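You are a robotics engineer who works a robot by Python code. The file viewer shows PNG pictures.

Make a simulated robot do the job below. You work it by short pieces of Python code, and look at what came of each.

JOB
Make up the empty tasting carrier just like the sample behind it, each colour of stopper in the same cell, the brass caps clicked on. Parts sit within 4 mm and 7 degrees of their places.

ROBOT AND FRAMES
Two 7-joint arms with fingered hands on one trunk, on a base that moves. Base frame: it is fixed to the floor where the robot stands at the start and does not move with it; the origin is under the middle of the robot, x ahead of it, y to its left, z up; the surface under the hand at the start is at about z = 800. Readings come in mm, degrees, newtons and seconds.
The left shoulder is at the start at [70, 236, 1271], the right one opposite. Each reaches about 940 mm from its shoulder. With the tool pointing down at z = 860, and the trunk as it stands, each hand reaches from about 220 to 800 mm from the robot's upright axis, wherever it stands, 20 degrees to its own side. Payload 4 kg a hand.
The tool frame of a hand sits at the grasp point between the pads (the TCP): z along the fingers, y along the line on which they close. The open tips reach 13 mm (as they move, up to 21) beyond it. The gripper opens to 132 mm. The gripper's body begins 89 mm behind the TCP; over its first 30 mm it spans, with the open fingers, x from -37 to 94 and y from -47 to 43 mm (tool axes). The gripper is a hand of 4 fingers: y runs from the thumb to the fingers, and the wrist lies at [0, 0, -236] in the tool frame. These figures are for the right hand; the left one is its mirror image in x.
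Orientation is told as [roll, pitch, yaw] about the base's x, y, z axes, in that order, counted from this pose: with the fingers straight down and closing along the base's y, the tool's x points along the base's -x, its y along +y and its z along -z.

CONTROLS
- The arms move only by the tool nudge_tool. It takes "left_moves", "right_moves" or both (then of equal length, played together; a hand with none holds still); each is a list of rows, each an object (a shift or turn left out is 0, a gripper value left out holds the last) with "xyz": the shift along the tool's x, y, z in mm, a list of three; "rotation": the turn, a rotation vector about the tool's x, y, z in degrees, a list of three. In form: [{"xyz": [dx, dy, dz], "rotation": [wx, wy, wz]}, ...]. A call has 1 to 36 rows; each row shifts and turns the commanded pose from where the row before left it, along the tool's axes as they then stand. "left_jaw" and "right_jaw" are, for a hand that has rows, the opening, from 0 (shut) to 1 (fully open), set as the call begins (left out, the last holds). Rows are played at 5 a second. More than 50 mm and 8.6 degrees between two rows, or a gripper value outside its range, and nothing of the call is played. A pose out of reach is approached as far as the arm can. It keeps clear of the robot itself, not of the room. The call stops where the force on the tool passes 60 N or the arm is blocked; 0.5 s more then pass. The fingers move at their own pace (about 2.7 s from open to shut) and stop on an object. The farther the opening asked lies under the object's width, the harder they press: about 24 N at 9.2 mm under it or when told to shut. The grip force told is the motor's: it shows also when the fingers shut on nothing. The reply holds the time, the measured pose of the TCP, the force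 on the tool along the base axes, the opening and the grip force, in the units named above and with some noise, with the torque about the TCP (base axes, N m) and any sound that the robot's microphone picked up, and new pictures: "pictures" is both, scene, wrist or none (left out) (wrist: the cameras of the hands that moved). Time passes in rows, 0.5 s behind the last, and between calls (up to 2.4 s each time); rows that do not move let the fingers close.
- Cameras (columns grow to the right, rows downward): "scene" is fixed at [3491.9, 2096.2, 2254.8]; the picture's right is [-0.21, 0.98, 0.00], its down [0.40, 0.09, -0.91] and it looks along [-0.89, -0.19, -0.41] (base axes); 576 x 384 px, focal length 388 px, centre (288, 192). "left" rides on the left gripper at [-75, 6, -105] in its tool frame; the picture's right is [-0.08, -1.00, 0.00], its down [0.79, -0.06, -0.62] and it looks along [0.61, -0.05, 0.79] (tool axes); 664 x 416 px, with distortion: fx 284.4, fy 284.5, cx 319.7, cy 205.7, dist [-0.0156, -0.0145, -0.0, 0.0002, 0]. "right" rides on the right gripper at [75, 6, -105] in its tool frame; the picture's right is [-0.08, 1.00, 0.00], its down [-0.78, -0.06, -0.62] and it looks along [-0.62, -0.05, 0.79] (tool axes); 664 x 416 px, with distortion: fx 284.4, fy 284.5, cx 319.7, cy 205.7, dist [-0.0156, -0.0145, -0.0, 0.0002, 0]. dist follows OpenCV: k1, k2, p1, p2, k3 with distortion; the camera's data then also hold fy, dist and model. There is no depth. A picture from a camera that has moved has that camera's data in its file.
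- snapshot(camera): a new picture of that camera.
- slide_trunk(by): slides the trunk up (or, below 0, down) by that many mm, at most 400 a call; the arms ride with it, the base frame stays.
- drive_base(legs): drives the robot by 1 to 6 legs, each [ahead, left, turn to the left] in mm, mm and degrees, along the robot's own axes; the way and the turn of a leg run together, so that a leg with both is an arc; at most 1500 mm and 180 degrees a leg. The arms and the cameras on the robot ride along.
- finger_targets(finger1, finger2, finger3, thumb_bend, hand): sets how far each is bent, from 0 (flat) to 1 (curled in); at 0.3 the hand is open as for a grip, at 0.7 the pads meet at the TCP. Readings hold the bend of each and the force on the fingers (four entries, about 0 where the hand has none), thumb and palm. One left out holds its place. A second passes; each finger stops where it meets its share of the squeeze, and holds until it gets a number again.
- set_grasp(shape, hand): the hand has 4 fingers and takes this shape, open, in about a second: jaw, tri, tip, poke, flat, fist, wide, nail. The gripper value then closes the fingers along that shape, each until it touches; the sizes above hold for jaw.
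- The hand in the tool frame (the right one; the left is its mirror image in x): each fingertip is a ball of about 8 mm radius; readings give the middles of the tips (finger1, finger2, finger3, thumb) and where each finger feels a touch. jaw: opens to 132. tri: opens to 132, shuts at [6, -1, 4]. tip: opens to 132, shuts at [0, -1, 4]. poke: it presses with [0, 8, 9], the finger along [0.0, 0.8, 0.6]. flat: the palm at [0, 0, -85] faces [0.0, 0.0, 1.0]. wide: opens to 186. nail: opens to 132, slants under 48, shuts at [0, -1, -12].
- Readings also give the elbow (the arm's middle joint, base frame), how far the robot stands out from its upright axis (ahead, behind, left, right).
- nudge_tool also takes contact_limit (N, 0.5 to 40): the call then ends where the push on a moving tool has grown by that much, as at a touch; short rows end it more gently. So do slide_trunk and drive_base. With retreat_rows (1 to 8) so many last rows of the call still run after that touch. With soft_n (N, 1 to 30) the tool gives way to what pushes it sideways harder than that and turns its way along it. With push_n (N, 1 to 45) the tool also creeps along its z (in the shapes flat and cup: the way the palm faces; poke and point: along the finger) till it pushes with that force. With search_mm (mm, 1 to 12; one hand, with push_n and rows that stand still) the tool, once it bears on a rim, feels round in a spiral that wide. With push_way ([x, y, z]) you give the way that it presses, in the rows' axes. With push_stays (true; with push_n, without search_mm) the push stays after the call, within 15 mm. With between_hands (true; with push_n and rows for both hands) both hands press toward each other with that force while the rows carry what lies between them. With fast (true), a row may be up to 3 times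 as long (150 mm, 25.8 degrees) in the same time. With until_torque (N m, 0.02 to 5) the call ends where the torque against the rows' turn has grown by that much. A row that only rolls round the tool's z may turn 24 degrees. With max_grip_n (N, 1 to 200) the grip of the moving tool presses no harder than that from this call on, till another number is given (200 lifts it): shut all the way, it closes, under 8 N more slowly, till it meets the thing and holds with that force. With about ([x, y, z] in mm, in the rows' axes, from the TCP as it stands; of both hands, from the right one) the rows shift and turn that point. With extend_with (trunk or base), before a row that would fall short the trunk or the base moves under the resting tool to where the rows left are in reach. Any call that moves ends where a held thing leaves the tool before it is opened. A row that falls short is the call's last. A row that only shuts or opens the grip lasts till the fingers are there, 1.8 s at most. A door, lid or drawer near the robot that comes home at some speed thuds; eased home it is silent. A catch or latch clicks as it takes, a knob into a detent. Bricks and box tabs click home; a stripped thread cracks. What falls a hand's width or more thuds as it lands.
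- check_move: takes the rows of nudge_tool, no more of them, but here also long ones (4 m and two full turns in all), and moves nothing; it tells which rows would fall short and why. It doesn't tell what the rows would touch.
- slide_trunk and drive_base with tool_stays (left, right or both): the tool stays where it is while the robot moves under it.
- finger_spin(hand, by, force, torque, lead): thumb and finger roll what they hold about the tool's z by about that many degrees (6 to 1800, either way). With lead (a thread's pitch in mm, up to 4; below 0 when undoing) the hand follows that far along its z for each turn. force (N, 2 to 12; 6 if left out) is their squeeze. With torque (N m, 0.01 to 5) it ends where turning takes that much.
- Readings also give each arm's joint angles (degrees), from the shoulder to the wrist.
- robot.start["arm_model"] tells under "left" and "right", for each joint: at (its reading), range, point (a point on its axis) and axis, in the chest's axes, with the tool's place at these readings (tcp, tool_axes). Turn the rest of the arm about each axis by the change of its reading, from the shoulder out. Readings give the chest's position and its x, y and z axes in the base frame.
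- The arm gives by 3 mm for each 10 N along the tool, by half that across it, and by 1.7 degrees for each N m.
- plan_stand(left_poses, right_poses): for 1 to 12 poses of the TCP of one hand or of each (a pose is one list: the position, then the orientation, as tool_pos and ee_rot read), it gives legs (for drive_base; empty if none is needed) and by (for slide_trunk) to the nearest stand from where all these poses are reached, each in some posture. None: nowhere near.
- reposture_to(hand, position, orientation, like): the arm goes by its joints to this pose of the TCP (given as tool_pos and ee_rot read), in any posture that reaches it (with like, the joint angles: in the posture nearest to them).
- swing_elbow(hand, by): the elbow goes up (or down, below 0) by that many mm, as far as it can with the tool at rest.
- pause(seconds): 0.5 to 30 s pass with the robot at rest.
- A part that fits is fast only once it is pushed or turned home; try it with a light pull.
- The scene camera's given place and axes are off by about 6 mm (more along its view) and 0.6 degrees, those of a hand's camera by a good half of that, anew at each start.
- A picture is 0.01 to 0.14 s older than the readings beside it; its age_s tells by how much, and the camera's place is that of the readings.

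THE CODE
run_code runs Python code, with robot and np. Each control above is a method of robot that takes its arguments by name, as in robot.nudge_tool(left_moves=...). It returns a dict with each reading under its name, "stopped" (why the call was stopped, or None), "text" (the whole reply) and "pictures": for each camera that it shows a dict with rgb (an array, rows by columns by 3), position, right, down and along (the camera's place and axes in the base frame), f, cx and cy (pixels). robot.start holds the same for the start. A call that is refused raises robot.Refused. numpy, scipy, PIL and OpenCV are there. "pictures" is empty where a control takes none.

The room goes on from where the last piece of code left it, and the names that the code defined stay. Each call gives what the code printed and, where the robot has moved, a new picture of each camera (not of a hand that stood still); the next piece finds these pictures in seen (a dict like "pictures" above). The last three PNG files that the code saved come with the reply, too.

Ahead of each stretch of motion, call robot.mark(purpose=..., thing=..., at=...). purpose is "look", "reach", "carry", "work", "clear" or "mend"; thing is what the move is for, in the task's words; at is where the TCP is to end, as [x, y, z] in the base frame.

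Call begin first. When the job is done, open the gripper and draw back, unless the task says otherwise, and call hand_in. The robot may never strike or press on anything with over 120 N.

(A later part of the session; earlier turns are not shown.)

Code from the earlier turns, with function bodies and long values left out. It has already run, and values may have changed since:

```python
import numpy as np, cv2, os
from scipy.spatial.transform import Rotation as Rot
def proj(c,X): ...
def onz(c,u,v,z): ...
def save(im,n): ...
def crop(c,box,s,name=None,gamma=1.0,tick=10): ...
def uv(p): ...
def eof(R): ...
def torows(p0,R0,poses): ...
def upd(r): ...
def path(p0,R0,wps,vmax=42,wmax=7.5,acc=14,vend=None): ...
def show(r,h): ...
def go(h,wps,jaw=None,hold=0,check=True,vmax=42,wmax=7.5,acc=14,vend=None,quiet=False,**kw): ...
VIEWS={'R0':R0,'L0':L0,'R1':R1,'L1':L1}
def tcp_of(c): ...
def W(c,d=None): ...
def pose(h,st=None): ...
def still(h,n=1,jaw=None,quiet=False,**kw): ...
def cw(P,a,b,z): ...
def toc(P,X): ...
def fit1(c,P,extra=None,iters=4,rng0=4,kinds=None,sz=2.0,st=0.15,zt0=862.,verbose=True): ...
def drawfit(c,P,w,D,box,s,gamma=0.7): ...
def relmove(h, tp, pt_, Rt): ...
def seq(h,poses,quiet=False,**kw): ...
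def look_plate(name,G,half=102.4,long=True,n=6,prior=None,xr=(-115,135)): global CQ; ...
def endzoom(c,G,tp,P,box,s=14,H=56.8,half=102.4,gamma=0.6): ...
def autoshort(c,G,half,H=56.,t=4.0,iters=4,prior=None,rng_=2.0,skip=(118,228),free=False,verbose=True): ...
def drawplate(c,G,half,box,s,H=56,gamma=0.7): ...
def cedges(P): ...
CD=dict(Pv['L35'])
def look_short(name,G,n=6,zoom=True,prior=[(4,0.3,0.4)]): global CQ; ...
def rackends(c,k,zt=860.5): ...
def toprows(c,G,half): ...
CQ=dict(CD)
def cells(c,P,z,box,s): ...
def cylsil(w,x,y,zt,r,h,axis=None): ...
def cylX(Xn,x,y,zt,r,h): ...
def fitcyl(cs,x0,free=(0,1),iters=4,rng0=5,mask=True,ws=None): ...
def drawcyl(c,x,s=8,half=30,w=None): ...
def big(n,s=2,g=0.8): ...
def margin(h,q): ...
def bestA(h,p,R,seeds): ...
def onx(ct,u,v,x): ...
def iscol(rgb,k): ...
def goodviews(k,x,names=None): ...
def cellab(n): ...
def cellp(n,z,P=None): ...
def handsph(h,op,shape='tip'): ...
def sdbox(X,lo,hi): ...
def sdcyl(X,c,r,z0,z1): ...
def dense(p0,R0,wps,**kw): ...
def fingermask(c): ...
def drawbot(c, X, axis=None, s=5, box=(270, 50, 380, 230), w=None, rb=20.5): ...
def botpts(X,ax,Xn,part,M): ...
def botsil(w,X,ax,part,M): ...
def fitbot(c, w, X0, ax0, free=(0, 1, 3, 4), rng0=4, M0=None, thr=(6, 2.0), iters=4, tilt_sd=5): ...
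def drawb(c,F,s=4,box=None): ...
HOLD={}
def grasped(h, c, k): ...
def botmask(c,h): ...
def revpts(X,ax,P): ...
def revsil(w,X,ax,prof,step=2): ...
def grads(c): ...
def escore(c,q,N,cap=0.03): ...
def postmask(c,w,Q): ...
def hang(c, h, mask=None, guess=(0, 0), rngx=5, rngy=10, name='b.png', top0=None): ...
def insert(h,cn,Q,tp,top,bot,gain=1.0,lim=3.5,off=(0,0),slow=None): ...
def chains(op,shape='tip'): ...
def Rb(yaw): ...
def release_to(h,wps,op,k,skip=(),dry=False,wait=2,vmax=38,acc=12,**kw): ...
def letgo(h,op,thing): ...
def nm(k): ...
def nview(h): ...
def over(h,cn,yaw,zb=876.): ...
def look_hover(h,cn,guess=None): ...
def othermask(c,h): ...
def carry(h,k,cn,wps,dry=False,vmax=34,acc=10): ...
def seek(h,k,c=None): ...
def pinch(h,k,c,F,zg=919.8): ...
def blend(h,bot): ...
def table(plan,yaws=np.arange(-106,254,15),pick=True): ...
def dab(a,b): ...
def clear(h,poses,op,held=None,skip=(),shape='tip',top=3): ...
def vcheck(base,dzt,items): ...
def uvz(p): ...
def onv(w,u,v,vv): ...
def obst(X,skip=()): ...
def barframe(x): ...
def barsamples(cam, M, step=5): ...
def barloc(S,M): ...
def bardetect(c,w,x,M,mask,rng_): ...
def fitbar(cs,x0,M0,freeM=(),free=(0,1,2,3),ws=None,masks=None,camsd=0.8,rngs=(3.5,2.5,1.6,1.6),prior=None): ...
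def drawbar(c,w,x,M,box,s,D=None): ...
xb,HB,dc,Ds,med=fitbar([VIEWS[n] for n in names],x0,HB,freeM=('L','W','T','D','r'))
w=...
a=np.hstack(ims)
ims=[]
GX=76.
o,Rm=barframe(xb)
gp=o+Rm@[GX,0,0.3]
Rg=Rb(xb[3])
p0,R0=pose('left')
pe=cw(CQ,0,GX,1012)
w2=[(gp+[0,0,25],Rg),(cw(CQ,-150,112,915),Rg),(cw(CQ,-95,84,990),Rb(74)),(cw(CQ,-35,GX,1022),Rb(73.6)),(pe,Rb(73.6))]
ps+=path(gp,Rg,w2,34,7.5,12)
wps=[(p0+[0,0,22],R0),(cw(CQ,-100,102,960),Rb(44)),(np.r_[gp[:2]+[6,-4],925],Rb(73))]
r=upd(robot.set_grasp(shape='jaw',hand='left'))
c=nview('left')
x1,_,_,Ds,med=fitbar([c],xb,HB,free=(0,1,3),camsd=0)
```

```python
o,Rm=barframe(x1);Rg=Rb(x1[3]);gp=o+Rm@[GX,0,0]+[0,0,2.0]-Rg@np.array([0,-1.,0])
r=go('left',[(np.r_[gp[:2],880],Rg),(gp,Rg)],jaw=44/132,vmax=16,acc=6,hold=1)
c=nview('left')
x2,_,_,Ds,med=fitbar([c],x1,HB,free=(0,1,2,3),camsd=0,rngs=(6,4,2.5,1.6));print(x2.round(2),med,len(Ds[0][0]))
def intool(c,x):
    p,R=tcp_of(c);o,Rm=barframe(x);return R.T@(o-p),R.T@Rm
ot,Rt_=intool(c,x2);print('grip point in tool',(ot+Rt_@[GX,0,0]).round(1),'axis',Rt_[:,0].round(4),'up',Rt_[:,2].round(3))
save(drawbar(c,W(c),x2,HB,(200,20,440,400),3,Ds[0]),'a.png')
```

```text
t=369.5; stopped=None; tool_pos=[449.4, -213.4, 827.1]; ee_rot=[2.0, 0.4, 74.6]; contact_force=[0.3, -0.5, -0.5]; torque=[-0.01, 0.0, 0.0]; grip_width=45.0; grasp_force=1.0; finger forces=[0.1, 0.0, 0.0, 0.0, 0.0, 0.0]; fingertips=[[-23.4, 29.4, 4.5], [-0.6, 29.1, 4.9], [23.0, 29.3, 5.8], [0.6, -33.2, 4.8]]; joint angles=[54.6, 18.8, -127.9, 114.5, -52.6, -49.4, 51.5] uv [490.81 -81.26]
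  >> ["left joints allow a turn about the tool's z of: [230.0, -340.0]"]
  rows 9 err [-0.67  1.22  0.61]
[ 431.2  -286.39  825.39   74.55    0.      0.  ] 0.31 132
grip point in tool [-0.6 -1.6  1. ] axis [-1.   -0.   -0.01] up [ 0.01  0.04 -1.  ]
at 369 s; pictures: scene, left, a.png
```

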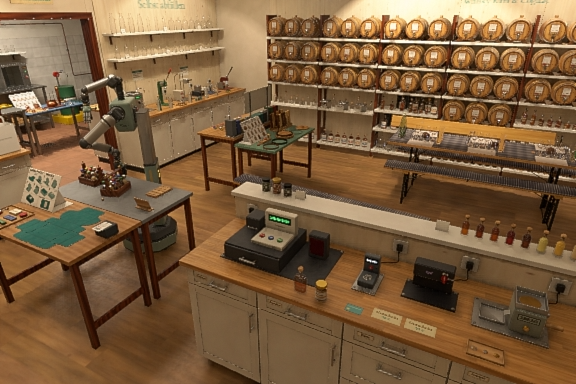

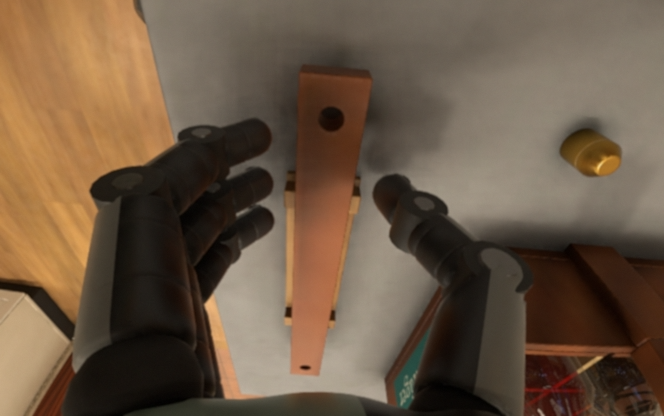

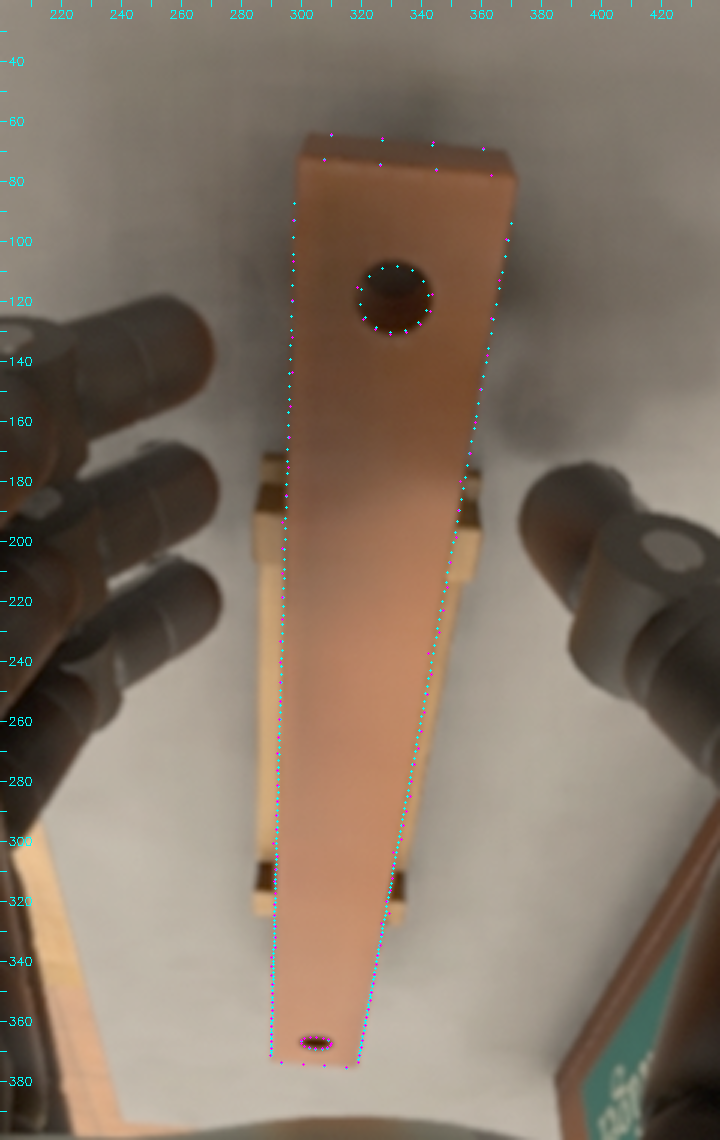

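```python
xx,M2,_,Ds,med=fitbar([c],x2,HB,freeM=('r','W'),free=(0,1,2,3,4),camsd=0,rngs=(3,2.5,2,1.6));print(xx.round(2),{k:round(v,2) for k,v in M2.items()},med)
r=still('left',3,jaw=0.0,max_grip_n=14);print(r.get('left_touch'))
c=nview('left')
x3,M3_,_,Ds,med=fitbar([c],xx,M2,freeM=('r',),free=(0,1,2,3,4),camsd=0,rngs=(5,3,2,1.6));print(x3.round(2),M3_['r'],med,len(Ds[0][0]))
ot,Rt_=intool(c,x3);print('grip point in tool',(ot+Rt_@[GX,0,0]).round(1),'axis',Rt_[:,0].round(4))
save(drawbar(c,W(c),x3,M3_,(200,20,440,400),3,Ds[0]),'a.png')
```

```text
[ 431.21 -286.4   825.08   74.56    0.07    0.  ] {'L': np.float64(126.12), 'W': np.float64(13.06), 'T': np.float64(12.19), 'D': np.float64(110.26), 'r': np.float64(4.82)} 0.27
t=371.3; stopped=None; tool_pos=[449.1, -213.3, 828.6]; ee_rot=[2.1, 0.4, 74.6]; contact_force=[-1.5, 0.1, 0.4]; torque=[0.01, 0.03, -0.07]; grip_width=22.5; grasp_force=13.7; finger forces=[4.1, 4.1, 5.1, 0.0, 11.8, 0.0]; fingertips=[[-23.1, 18.5, 4.3], [0.4, 17.8, 5.5], [22.7, 18.0, 5.1], [-0.2, -20.8, 2.4]]; joint angles=[54.6, 18.8, -127.9, 114.5, -52.5, -49.3, 51.4] uv [490.5  -81.25]
  >> ["left joints allow a turn about the tool's z of: [230.0, -340.0]"]
[[-23.0, 12.5, 3.6], [0.6, 11.5, 4.9], [22.7, 14.4, 8.8], [-0.2, -14.3, 2.4]]
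[ 429.47 -285.87  825.59   74.44   -0.11    0.  ] 4.83978514601699 0.26 117
grip point in tool [-0.8 -0.6  0.9] axis [-1.   -0.   -0.01]
at 371 s; pictures: scene, left, a.png
```

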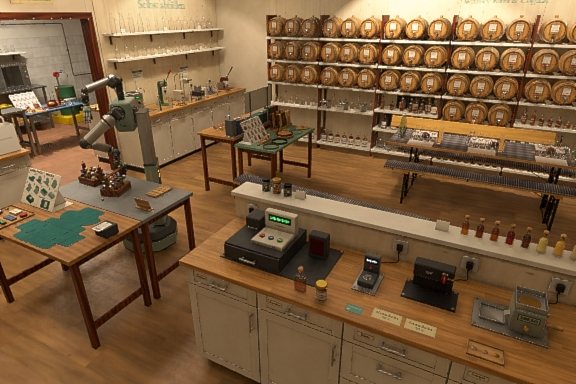

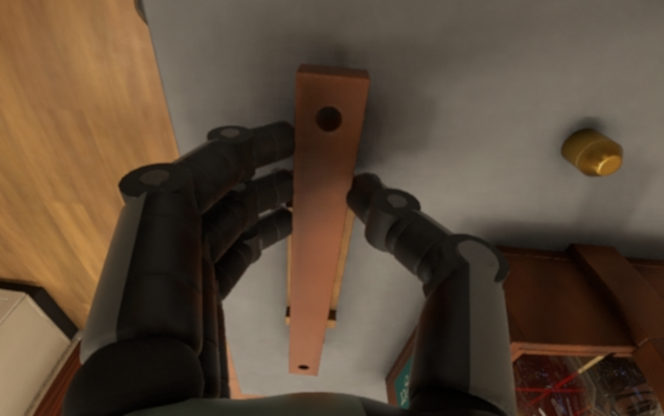

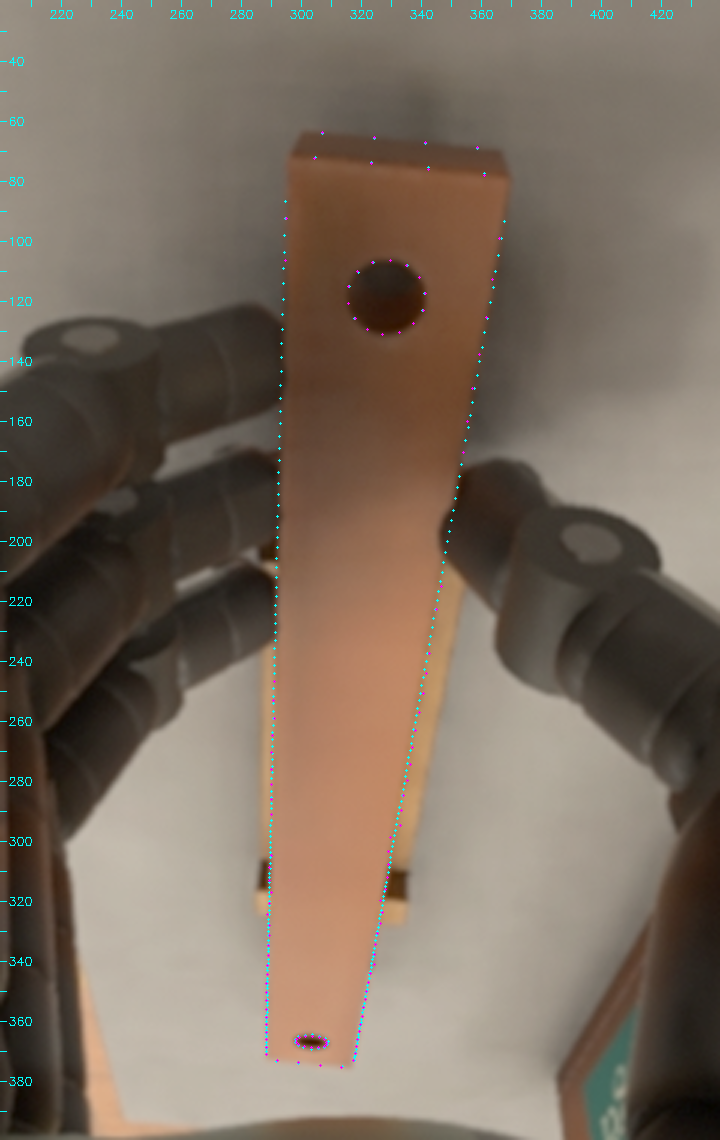

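```python
HB.update(r=4.82,W=13.03);BAR=dict(o=ot,R=Rt_)
def barpose(Q,ztop,pitch=0.,off=(0,0),dyaw=0.):
    # wanted pose of the bar (near hole over the left pin), as origin and axes
    Rw=Rot.from_euler('ZYX',[Q['yaw']+90+dyaw,pitch,0],degrees=True).as_matrix()
    return cw(Q,off[0],110.3+off[1],ztop)-Rw@[110.3,0,0],Rw
def toolfor(ow,Rw,B): 
    R=Rw@B['R'].T;return ow-R@B['o'],R
p0,R0=pose('left');pe,Re=toolfor(*barpose(CQ,1013.5),BAR);print(pe,eof(Re))
wps=[(p0+[0,0,22],R0),(cw(CQ,-156,120,905),R0),(cw(CQ,-104,88,985),Re),(cw(CQ,-44,toc(CQ,pe)[1],1020),Re),(pe,Re)]
def barclear(poses):
    best={}
    Pb=np.array([(x,y,z) for x in np.linspace(-126,126,43) for y in(-13,0,13) for z in(0,-12.2)])@BAR['R'].T+BAR['o']
    for i,(p,R) in enumerate(poses):
        for k,v in obst(p+Pb@R.T).items():
            if k not in best or v.min()<best[k][0]: best[k]=(round(float(v.min()),1),i)
    return sorted((v,k) for k,v in best.items())[:5]
ds=dense(p0,R0,wps);print(barclear(ds),clear('left',ds,23,shape='jaw'))
robot.mark(purpose='carry',thing='handle bar',at=[float(pe[0]),float(pe[1]),982.])
r=go('left',wps,vmax=26,acc=7,hold=2);print(r.get('left_touch'))
c=nview('left');save(big(c),'a.png');print(c['name'])
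```

```text
[ 598.93 -340.31 1014.41] [ 2.11  0.49 73.85]
[((8.3, 25), 'Cpost+1'), ((8.3, 25), 'Cpost-1'), ((27.6, 0), 'table'), ((49.8, 14), 'w2'), ((49.9, 14), 'y2')] [((17.6, 25), 'hand', 'Cpost+1'), ((27.5, 0), 'hand', 'table'), ((42.5, 13), 'hand', 'r2')]
t=375.1; stopped=None; tool_pos=[601.0, -341.3, 1014.1]; ee_rot=[2.1, 0.3, 74.1]; contact_force=[-0.8, 0.9, 0.1]; torque=[0.01, -0.04, -0.07]; grip_width=22.8; grasp_force=13.9; finger forces=[3.8, 3.8, 5.4, 0.0, 12.8, 0.1]; fingertips=[[-23.1, 18.5, 4.3], [0.4, 17.8, 5.5], [22.7, 18.0, 5.1], [-0.2, -20.8, 2.4]]; joint angles=[86.6, 43.2, -114.3, 130.6, -68.9, -17.8, 45.8] uv [ 671.79 -162.42]
  >> ["left joints allow a turn about the tool's z of: [220.0, -130.0]"]
  rows 17 err [ 2.07 -0.99 -0.31]
[[-23.6, 11.5, 4.6], [-0.6, 11.7, 4.8], [22.9, 11.6, 5.5], [-0.1, -14.4, 3.3]]
L93
at 375 s; pictures: scene, left, a.png
```

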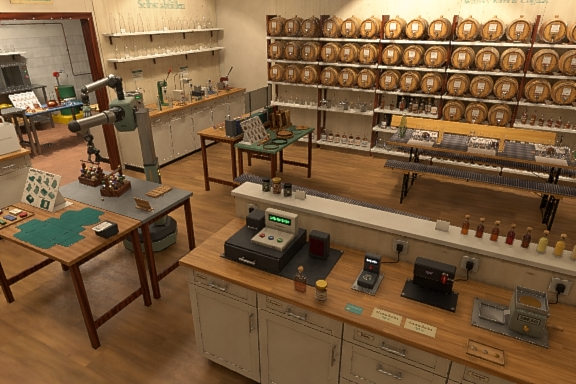

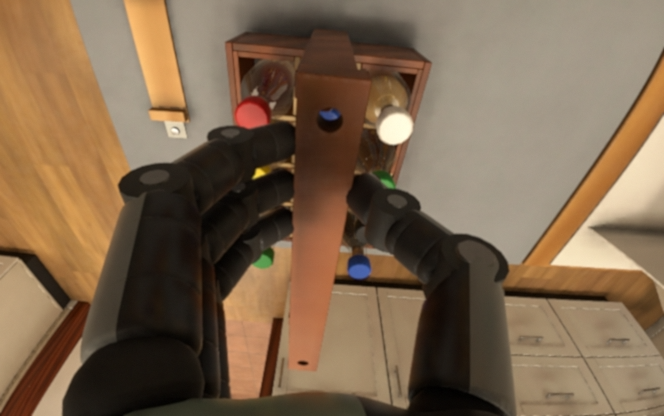

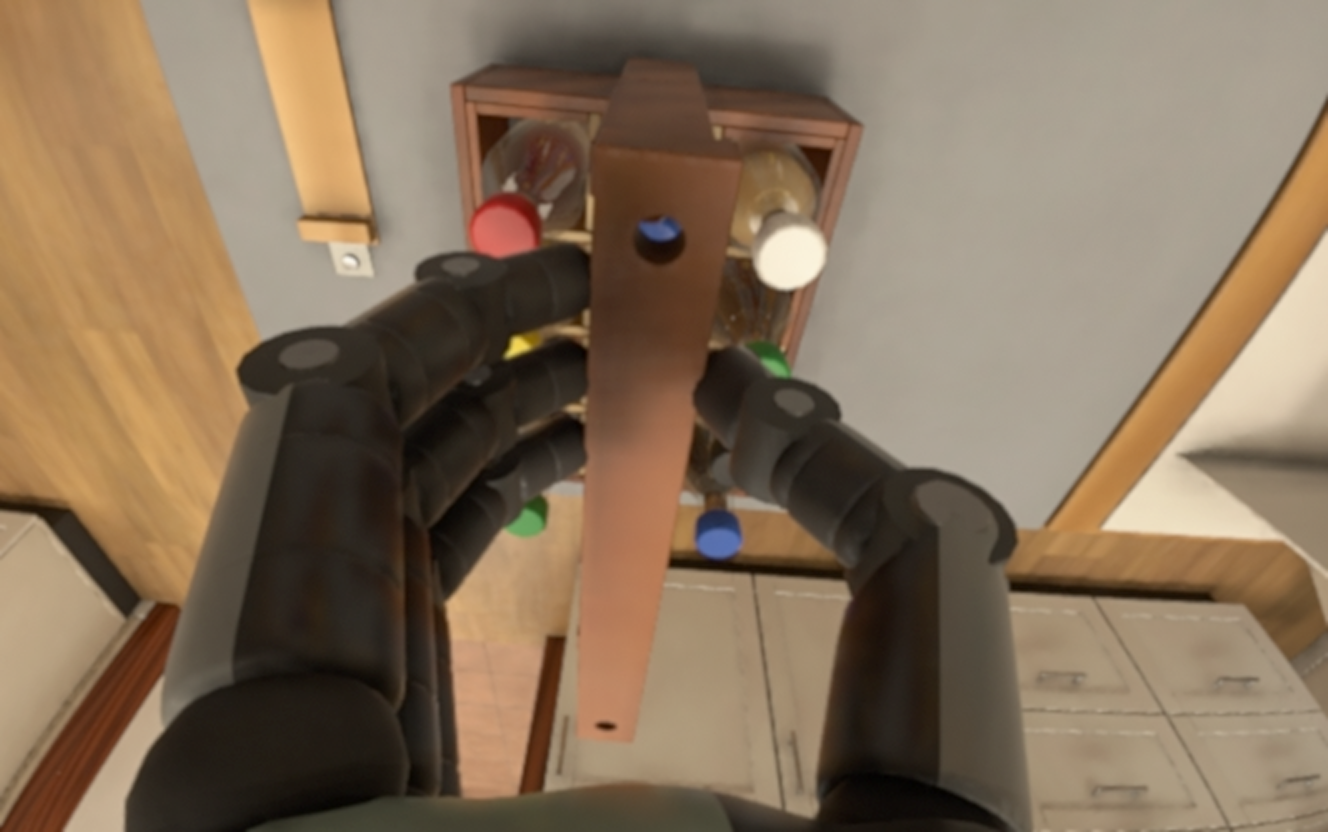

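```python
def barmask(c,w,x,grow=2.5):
    o,Rm=barframe(x);P=np.array([(a*(HB['L']+grow),b*(HB['W']+grow),z) for a in(-1,1) for b in(-1,1) for z in(1,-13)])
    m=np.zeros(c['rgb'].shape[:2],np.uint8);cv2.fillConvexPoly(m,cv2.convexHull(proj(w,o+P@Rm.T).astype(np.int32)),1);return m
def barx(p,R,B):
    e=Rot.from_matrix(R@B['R']).as_euler('ZYX',degrees=True);return np.r_[p+R@B['o'],e]
def barlook(c,B,name='a.png',pitches=(0,-0.6,-1.2,-1.8)):
    p,R=tcp_of(c);x0=barx(p,R,B);best=None
    for dp in pitches:
        g=p+R@(B['o']+B['R']@[GX,0,0]);xs=x0.copy();xs[4]+=dp;xs[:3]=g-barframe(xs)[1]@[GX,0,0]
        x,_,_,Ds,med=fitbar([c],xs,HB,free=(0,1,2,3,4,5),camsd=0,rngs=(3.5,2.5,1.6,1.6),prior=(xs,np.array([5,5,3,3,3,1.5])))
        sc=len(Ds[0][0])/(med+0.2)
        if best is None or sc>best[0]: best=(sc,x,Ds[0],med)
    _,x,Db,med=best;ot,Rt=intool(c,x);B2=dict(o=ot,R=Rt)
    HOLD.pop('left',None)
    Q,w,D,tp=fit1(c,CQ,zt0=CD['zt'],extra=barmask(c,W(c),x)|othermask(c,'left'))
    ow=tp[0]+tp[1]@ot;Rw=tp[1]@Rt
    hs=[toc(Q,ow+Rw@[s*HB['D'],0,-HB['T']]) for s in(1,-1)]
    print('bar',x.round(2),'n',len(Db[0]),med,'grip pt in tool',(ot+Rt@[GX,0,0]).round(1));print('holes (underside) in the carrier frame',hs[0].round(2),hs[1].round(2),' pin top z',round(Q['zp']+23.5,1))
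    im=drawfit(c,Q,w,D,(200,15,450,400),3);o,Rm=barframe(x)
    for e in Db[1]: cv2.circle(im,tuple(((e-[200,15]+.5)*3).astype(int).tolist()),1,(255,255,0),-1)
    save(im,name);return B2,Q,w,tp,hs
B2,Q,w,tp,hs=barlook(c,BAR)
save(crop(c,(280,20,385,145),9,None,0.6),'b.png')
```

```text
carrier [ 578.9  -414.19  -16.38] zt 863.85 tilt [-0.01  0.02] n 159 rms 0.27
bar [ 580.4  -413.74 1011.3    73.51   -1.38   -0.25] n 113 0.23 grip pt in tool [-0.7 -0.7  0.7]
holes (underside) in the carrier frame [   1.56  111.35 1001.78] [   1.12 -109.12  996.55]  pin top z 993.7
at 375 s; pictures: a.png, b.png
```

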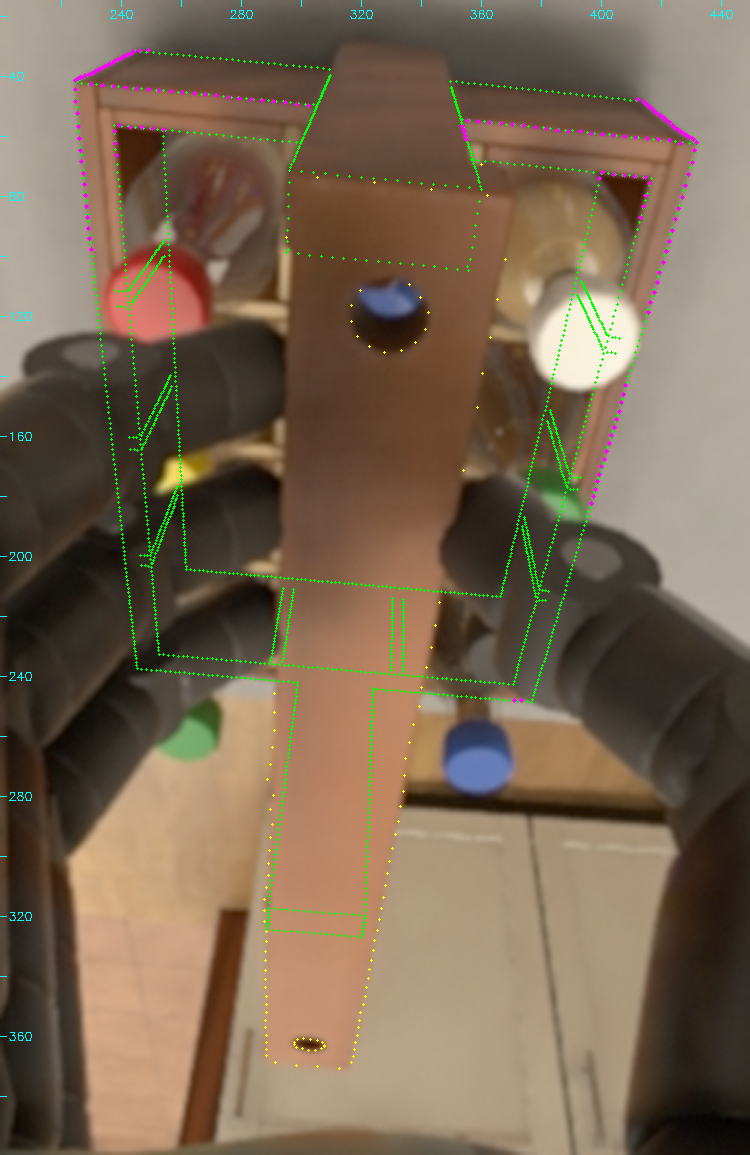

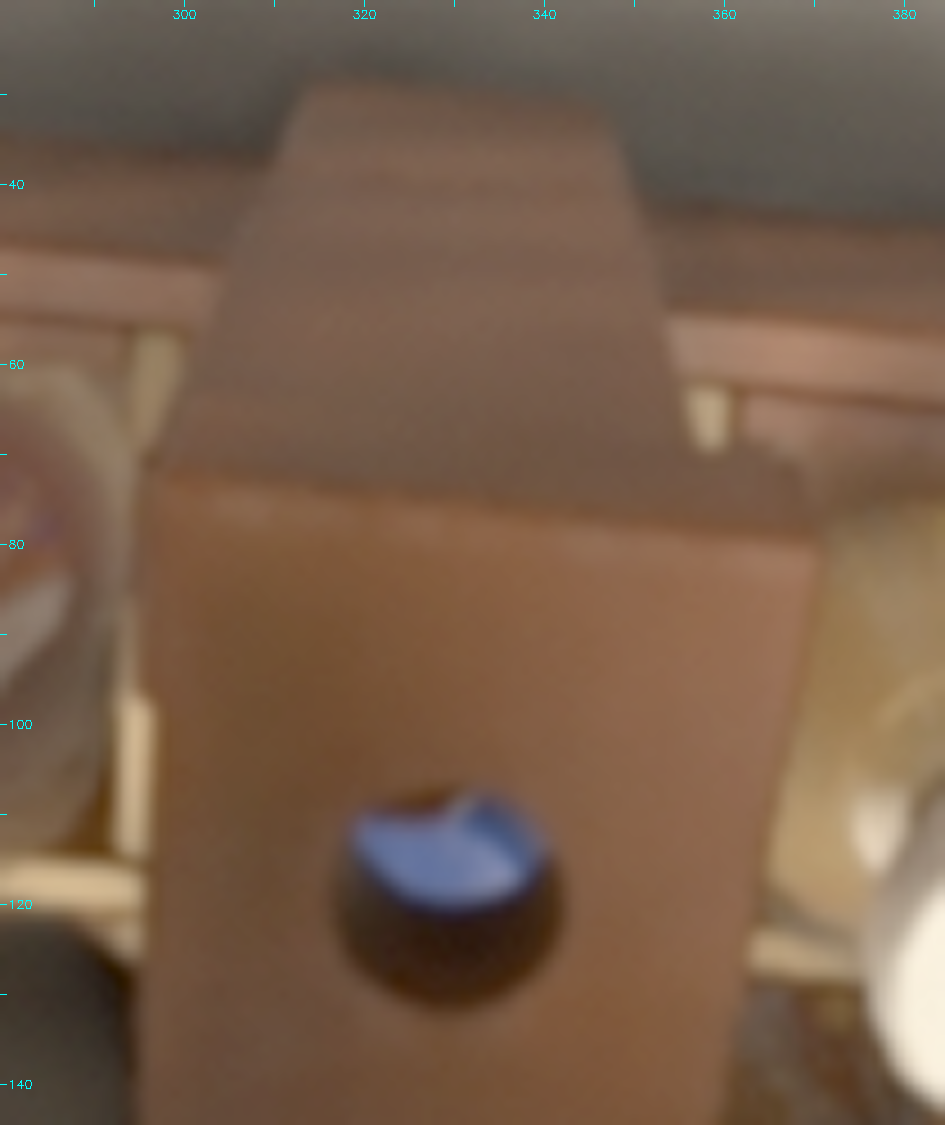

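```python
def pinover(c,w,Q,box=(305,92,355,142),s=18):
    im=crop(c,box,s,None,0.5);a=np.linspace(0,2*np.pi,60)
    for rr,z,col in((3.85,Q['zp']+22,(0,255,0)),(2.6,Q['zp']+23.3,(255,255,0))):
        for e in proj(w,cw(Q,rr*np.cos(a),110.3+rr*np.sin(a),z+0*a)): cv2.circle(im,tuple(((e-box[:2]+.5)*s).astype(int).tolist()),2,col,-1)
    return im
save(pinover(c,w,Q),'a.png')
```

```text
at 375 s; pictures: a.png
```

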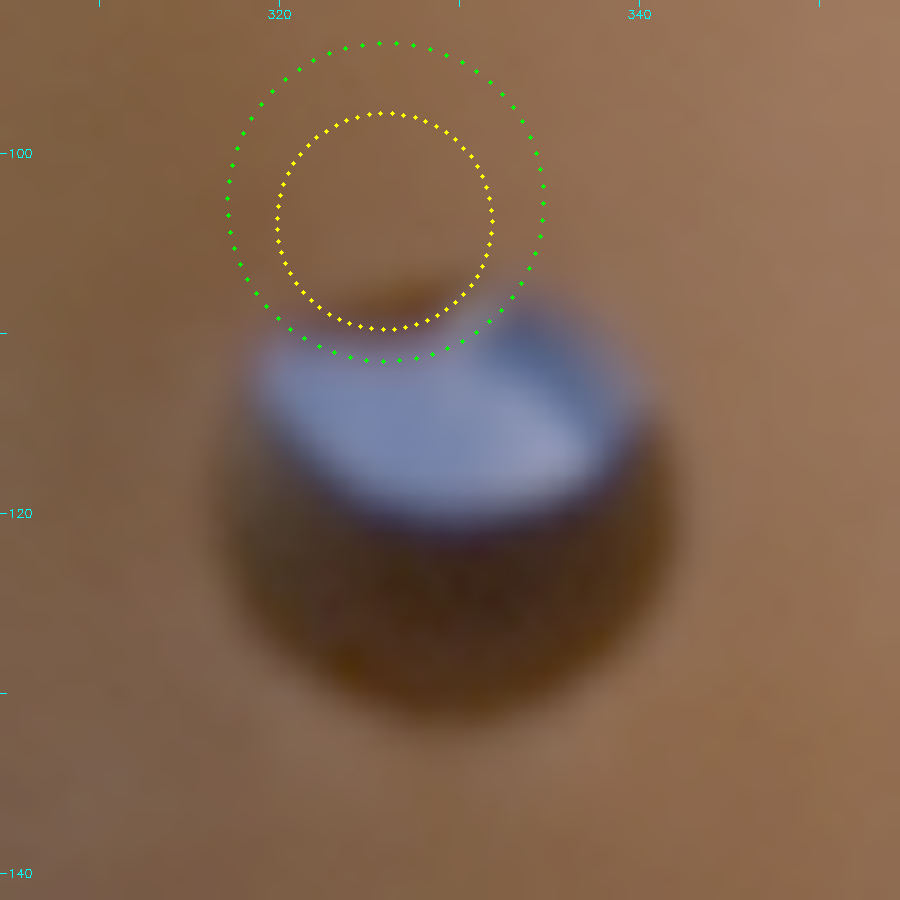

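```python
ztip=Q['zp']+23.5;T_=HB['T']
def bar_rows(Q,tp,B,steps,off=(0,0.3),dyaw=0.):
    return [relmove('left',tp,*toolfor(*barpose(Q,zb+T_,pitch,off,dyaw),B)) for zb,pitch in steps]
steps=[(ztip+6.5,-0.4),(ztip+4,0.5),(ztip+2,0.5),(ztip+0.5,0.5),(ztip-1,0.5),(ztip-2.5,0.5),(ztip-4,0.5),(ztip-5.5,0.5),(ztip-7,0.4),(ztip-9,0.2)]
ps=bar_rows(Q,tp,B2,steps);print(ps[-1][0],eof(ps[-1][1]))
r=seq('left',ps,contact_limit=3)
print(r.get('left_touch'))
c=nview('left');B3,Q3,w3,tp3,hs=barlook(c,B2,pitches=(0,0.6,1.2,2,-0.6))
save(pinover(c,w3,Q3),'b.png')
```

```text
[ 599.66 -341.39  997.74] [ 2.31  1.78 74.21]
t=377.6; stopped=None; tool_pos=[599.9, -340.1, 998.2]; ee_rot=[2.7, 2.0, 73.8]; contact_force=[0.3, 1.4, 0.9]; torque=[-0.14, 0.04, -0.01]; grip_width=22.6; grasp_force=14.1; finger forces=[3.9, 3.9, 5.6, 0.0, 13.4, 0.0]; fingertips=[[-23.1, 18.5, 4.3], [0.4, 17.8, 5.5], [22.7, 18.0, 5.1], [-0.2, -20.8, 2.4]]; joint angles=[85.9, 44.0, -116.8, 129.9, -64.7, -20.5, 42.8] uv [ 670.41 -161.57]
  >> ["left joints allow a turn about the tool's z of: [220.0, -130.0]"]
[[-23.5, 11.9, 4.5], [0.4, 11.7, 5.2], [23.3, 11.6, 4.6], [-0.6, -14.0, 2.9]]
carrier [ 577.83 -413.81  -16.54] zt 863.97 tilt [-0.    0.01] n 159 rms 0.23
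bar [ 578.88 -413.52 1003.15   73.88    5.08    0.35] n 90 0.28 grip pt in tool [-0.4 -0.7  1.3]
holes (underside) in the carrier frame [  0.03 109.32 981.25] [   1.64 -110.34 1000.79]  pin top z 993.8
at 378 s; pictures: scene, left, a.png, b.png
```

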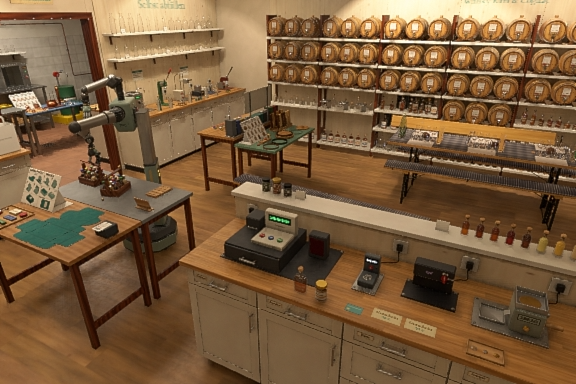

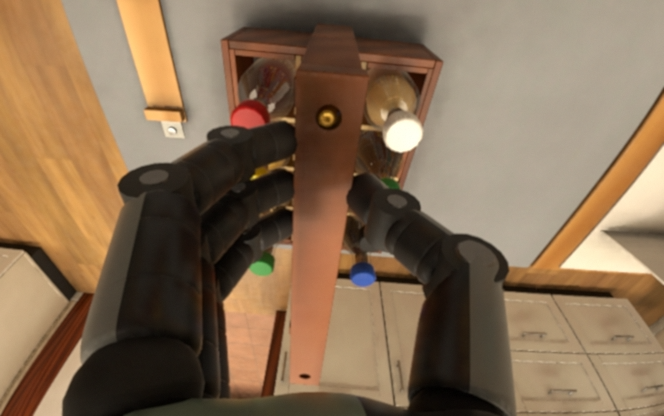

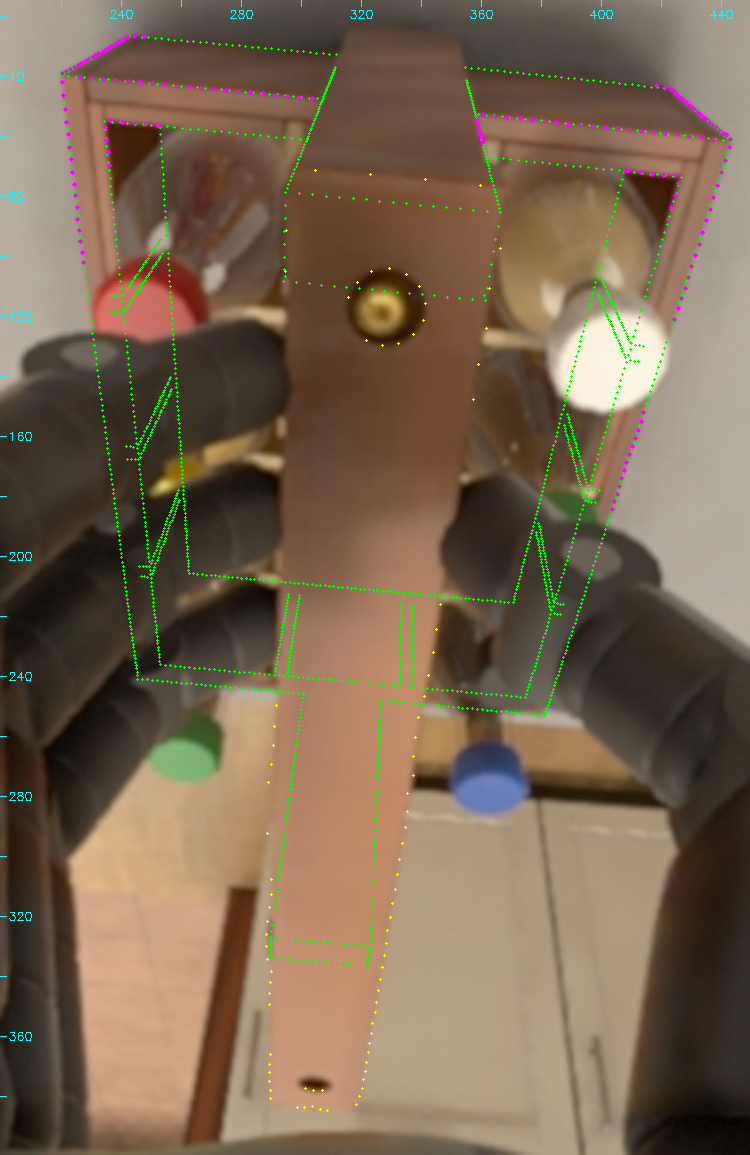

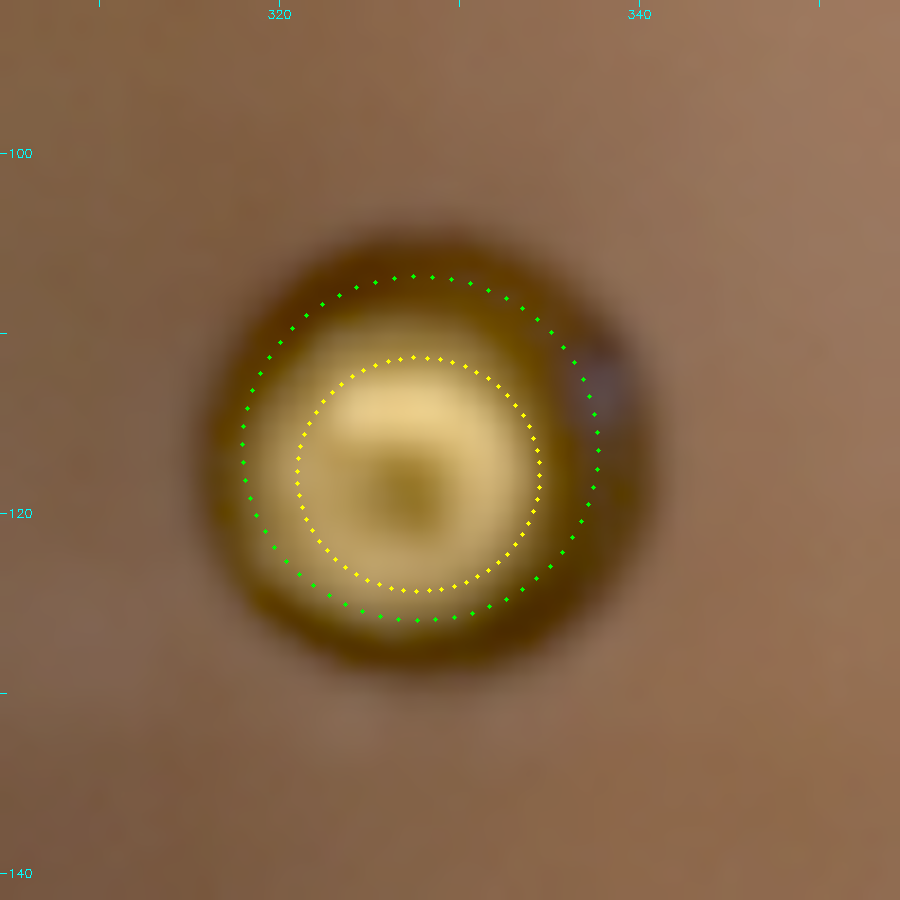

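```python
p,R=tcp_of(c);wc=W(c)
for dp in(2.0,2.5,3.0,3.5,4.0):
    x0=barx(p,R,B2);g=p+R@(B2['o']+B2['R']@[GX,0,0]);xs=x0.copy();xs[4]+=dp;xs[:3]=g-barframe(xs)[1]@[GX,0,0]
    x,_,_,Ds,med=fitbar([c],xs,HB,free=(0,1,2,3,4,5),camsd=0,rngs=(2.5,1.6,1.6),prior=(xs,np.array([5,5,3,3,3,1.5])))
    o,Rm=barframe(x);print(dp,x.round(2),len(Ds[0][0]),med,[toc(Q3,o+Rm@[s*HB['D'],0,-HB['T']]).round(2) for s in(1,-1)],proj(wc,o+Rm@[-HB['D'],0,0]).round(1))
save(np.hstack([crop(c,(270,230,355,395),6,None,0.6),crop(VIEWS['L93'],(270,230,355,395),6,None,0.6)]),'a.png')
```

```text
2.0 [ 578.37 -413.09 1000.34   73.47    2.88    0.19] 55 0.42 [array([  0.24, 110.36, 982.62]), array([   0.29, -109.89,  993.7 ])] [303.1 371.8]
2.5 [ 578.6  -413.15 1000.38   73.6     2.88    0.26] 57 0.4 [array([  0.21, 110.37, 982.66]), array([   0.77, -109.88,  993.75])] [303.7 372. ]
3.0 [ 578.63 -413.17 1001.82   73.66    3.79   -0.  ] 74 0.48 [array([  0.21, 110.06, 982.37]), array([   0.96, -109.99,  996.94])] [303.5 376. ]
3.5 [ 578.98 -413.23 1001.9    73.86    3.77   -0.11] 89 0.39 [array([  0.19, 110.11, 982.49]), array([   1.73, -109.94,  996.98])] [304.4 376.1]
4.0 [ 578.79 -413.28 1003.54   73.77    5.      0.35] 80 0.37 [array([  0.1 , 109.56, 981.8 ]), array([   1.29, -110.12, 1001.  ])] [303.5 381.2]
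at 378 s; pictures: a.png
```

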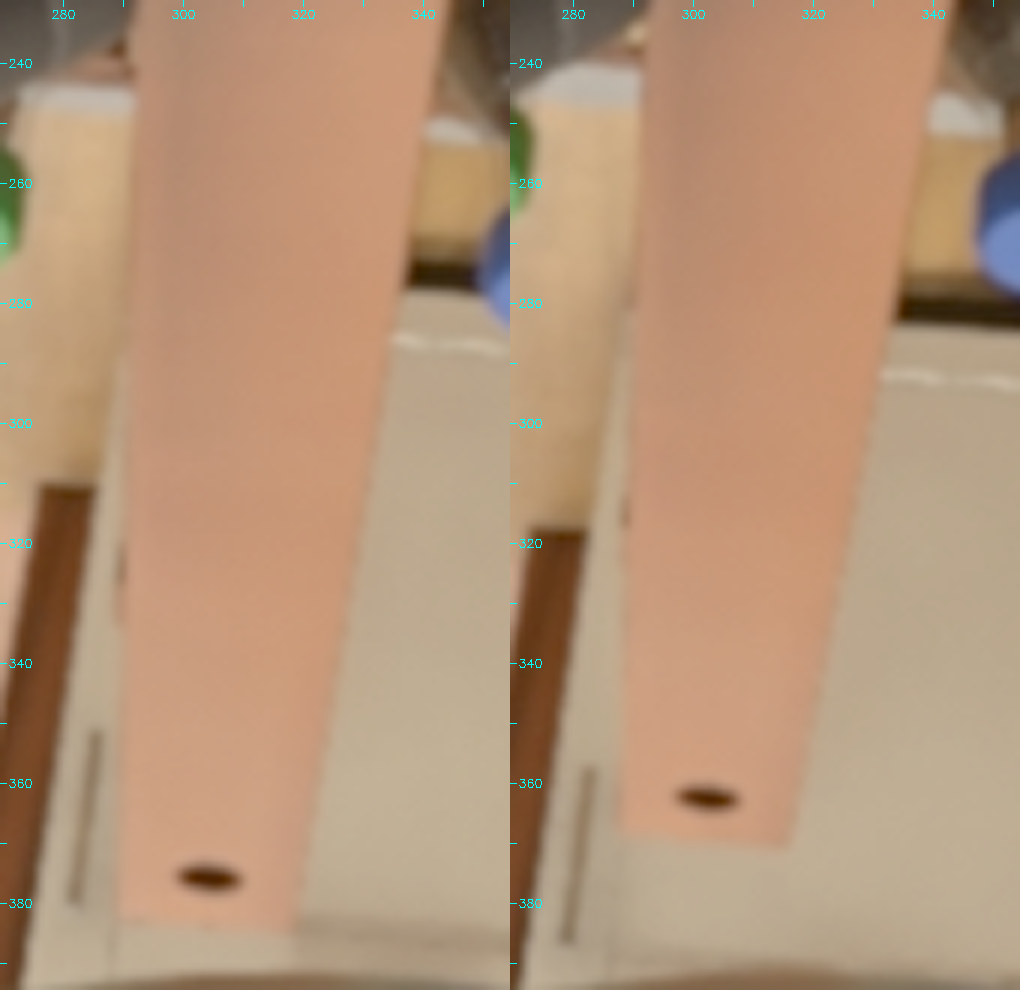

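```python
print(tcp_of(c)[0],eof(tcp_of(c)[1]))
ims=[]
for cc,ww,QQ in((VIEWS['L93'],w,Q),(c,w3,Q3)):
    E=[proj(ww,cw(QQ,-15.64,b,z)).round(2) for b,z in((-103.7,950),(-103.7,QQ['zp']),(-116.9,QQ['zp']))];print(E)
    r0=int(E[1][1]);L=cc['rgb'].astype(float).mean(2)
    for rr in(r0-22,r0-14,r0-8,r0-5,r0-3,r0-1,r0+1,r0+3,r0+5,r0+10): print(rr,L[rr,284:295].round(0),cc['rgb'][rr,289],cc['rgb'][rr,290])
    box=(278,r0-22,302,r0+14);im=crop(cc,box,24,None,1.0,2)
    cv2.polylines(im,[((np.array(E)-box[:2]+.5)*24).astype(np.int32)],False,(0,255,0),1);ims.append(im)
save(np.hstack(ims),'a.png')
```

```text
[ 599.16 -341.    997.81] [ 2.62  1.99 73.74]
[array([291.34, 299.  ]), array([288.96, 317.25]), array([288.77, 324.38])]
295 [101.  99. 103. 112. 119. 117. 112. 112. 113. 112. 111.] [152 116  83] [153 108  76]
303 [ 97. 108. 119. 124. 123. 116. 110. 113. 116. 114. 114.] [154 114  81] [155 105  71]
309 [105. 118. 125. 126. 122. 115. 111. 114. 116. 116. 114.] [155 112  79] [157 104  72]
312 [105. 120. 126. 125. 116. 108. 111. 117. 118. 116. 115.] [148 104  72] [157 104  72]
314 [109. 123. 127. 123. 106.  97. 109. 118. 118. 118. 116.] [137  92  61] [156 101  70]
316 [118. 126. 127. 121. 102.  91. 108. 119. 120. 118. 117.] [132  86  55] [156 100  69]
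318 [119. 129. 126. 124. 116. 111. 115. 120. 120. 119. 118.] [154 105  73] [164 107  74]
320 [119. 129. 128. 126. 121. 117. 119. 120. 120. 120. 119.] [161 111  78] [169 110  77]
322 [124. 127. 127. 123. 117. 114. 118. 120. 121. 121. 120.] [159 108  75] [168 109  76]
327 [129. 129. 130. 129. 126. 122. 121. 122. 121. 121. 121.] [164 118  84] [168 114  80]
[array([292.4 , 307.34]), array([289.77, 327.15]), array([289.65, 333.8 ])]
305 [ 92.  91.  94. 107. 119. 122. 116. 112. 115. 117. 116.] [155 122  90] [153 114  82]
313 [ 33.  59.  96. 123. 130. 126. 121. 117. 116. 117. 116.] [158 127  94] [158 119  87]
319 [ 51.  89. 121. 131. 128. 122. 115. 115. 119. 120. 119.] [154 121  90] [153 112  81]
322 [ 75. 109. 127. 131. 125. 106.  96. 111. 122. 121. 120.] [136 105  77] [132  92  64]
324 [ 83. 116. 128. 130. 123. 100.  88. 110. 123. 123. 121.] [129  99  71] [125  84  56]
326 [ 94. 122. 130. 129. 118.  97.  90. 112. 123. 124. 123.] [129  96  67] [129  85  57]
328 [106. 126. 130. 128. 121. 107. 106. 117. 124. 124. 123.] [145 103  74] [149 100  69]
330 [116. 129. 130. 128. 120. 110. 109. 118. 123. 123. 122.] [149 106  76] [154 102  72]
332 [120. 129. 129. 128. 121. 112. 110. 118. 123. 123. 123.] [150 108  77] [154 104  73]
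337 [127. 129. 129. 129. 129. 128. 125. 124. 123. 124. 122.] [160 128  95] [163 122  89]
at 378 s; pictures: a.png
```

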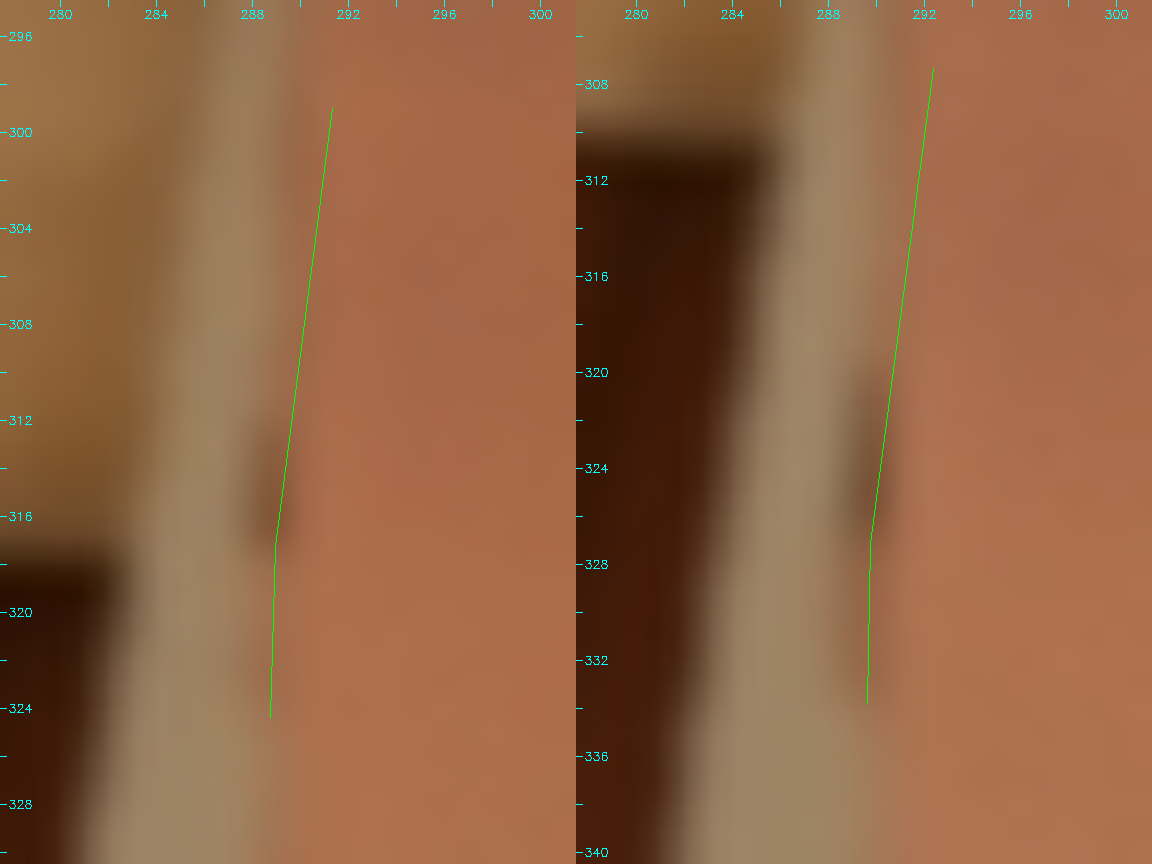

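```python
robot.mark(purpose='mend',thing='handle bar',at=[599.,-341.,998.])
p0,R0=pose('left');piv=tp3[0]*0+p0+R0@(tp3[1].T@(cw(Q3,0,110.3,989)-tp3[0]))
def about(p,R,piv,rv,d=np.zeros(3)):
    Rr=Rot.from_rotvec(rv,degrees=True).as_matrix();return piv+Rr@(p-piv)+d,Rr@R
ps=[about(p0,R0,piv,[0,0,-a]) for a in(0.25,0.5,0.75,1.0,1.25,1.5,1.5)]
r=seq('left',ps,contact_limit=4)
c=nview('left')
B4,Q4,w4,tp4,hs=barlook(c,B2,pitches=(0,0.6,1.2,1.8,2.4,3,3.5,-0.6))
save(crop(c,(270,300,355,395),8,None,0.6),'b.png')
```

```text
t=379.1; stopped=None; tool_pos=[598.1, -341.0, 998.6]; ee_rot=[2.7, 1.8, 72.5]; contact_force=[0.6, 0.4, -0.9]; torque=[0.02, -0.01, 0.04]; grip_width=23.2; grasp_force=14.0; finger forces=[4.8, 3.7, 4.8, 0.0, 13.9, 0.0]; fingertips=[[-23.6, 17.6, 4.0], [0.4, 17.8, 5.5], [23.3, 16.9, 4.4], [-0.2, -20.8, 2.4]]; joint angles=[85.9, 43.8, -116.8, 129.8, -64.8, -20.2, 41.5] uv [ 668.92 -162.93]
  >> ["left joints allow a turn about the tool's z of: [220.0, -130.0]"]
carrier [ 578.08 -413.39  -16.44] zt 863.67 tilt [0.01 0.  ] n 156 rms 0.15
bar [ 577.22 -413.09 1001.62   72.94    4.52    0.36] n 86 0.3 grip pt in tool [ 0.1 -0.9  1.6]
holes (underside) in the carrier frame [  0.18 109.01 980.77] [  -2.19 -110.82  998.13]  pin top z 993.5
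at 379 s; pictures: scene, a.png, b.png
```

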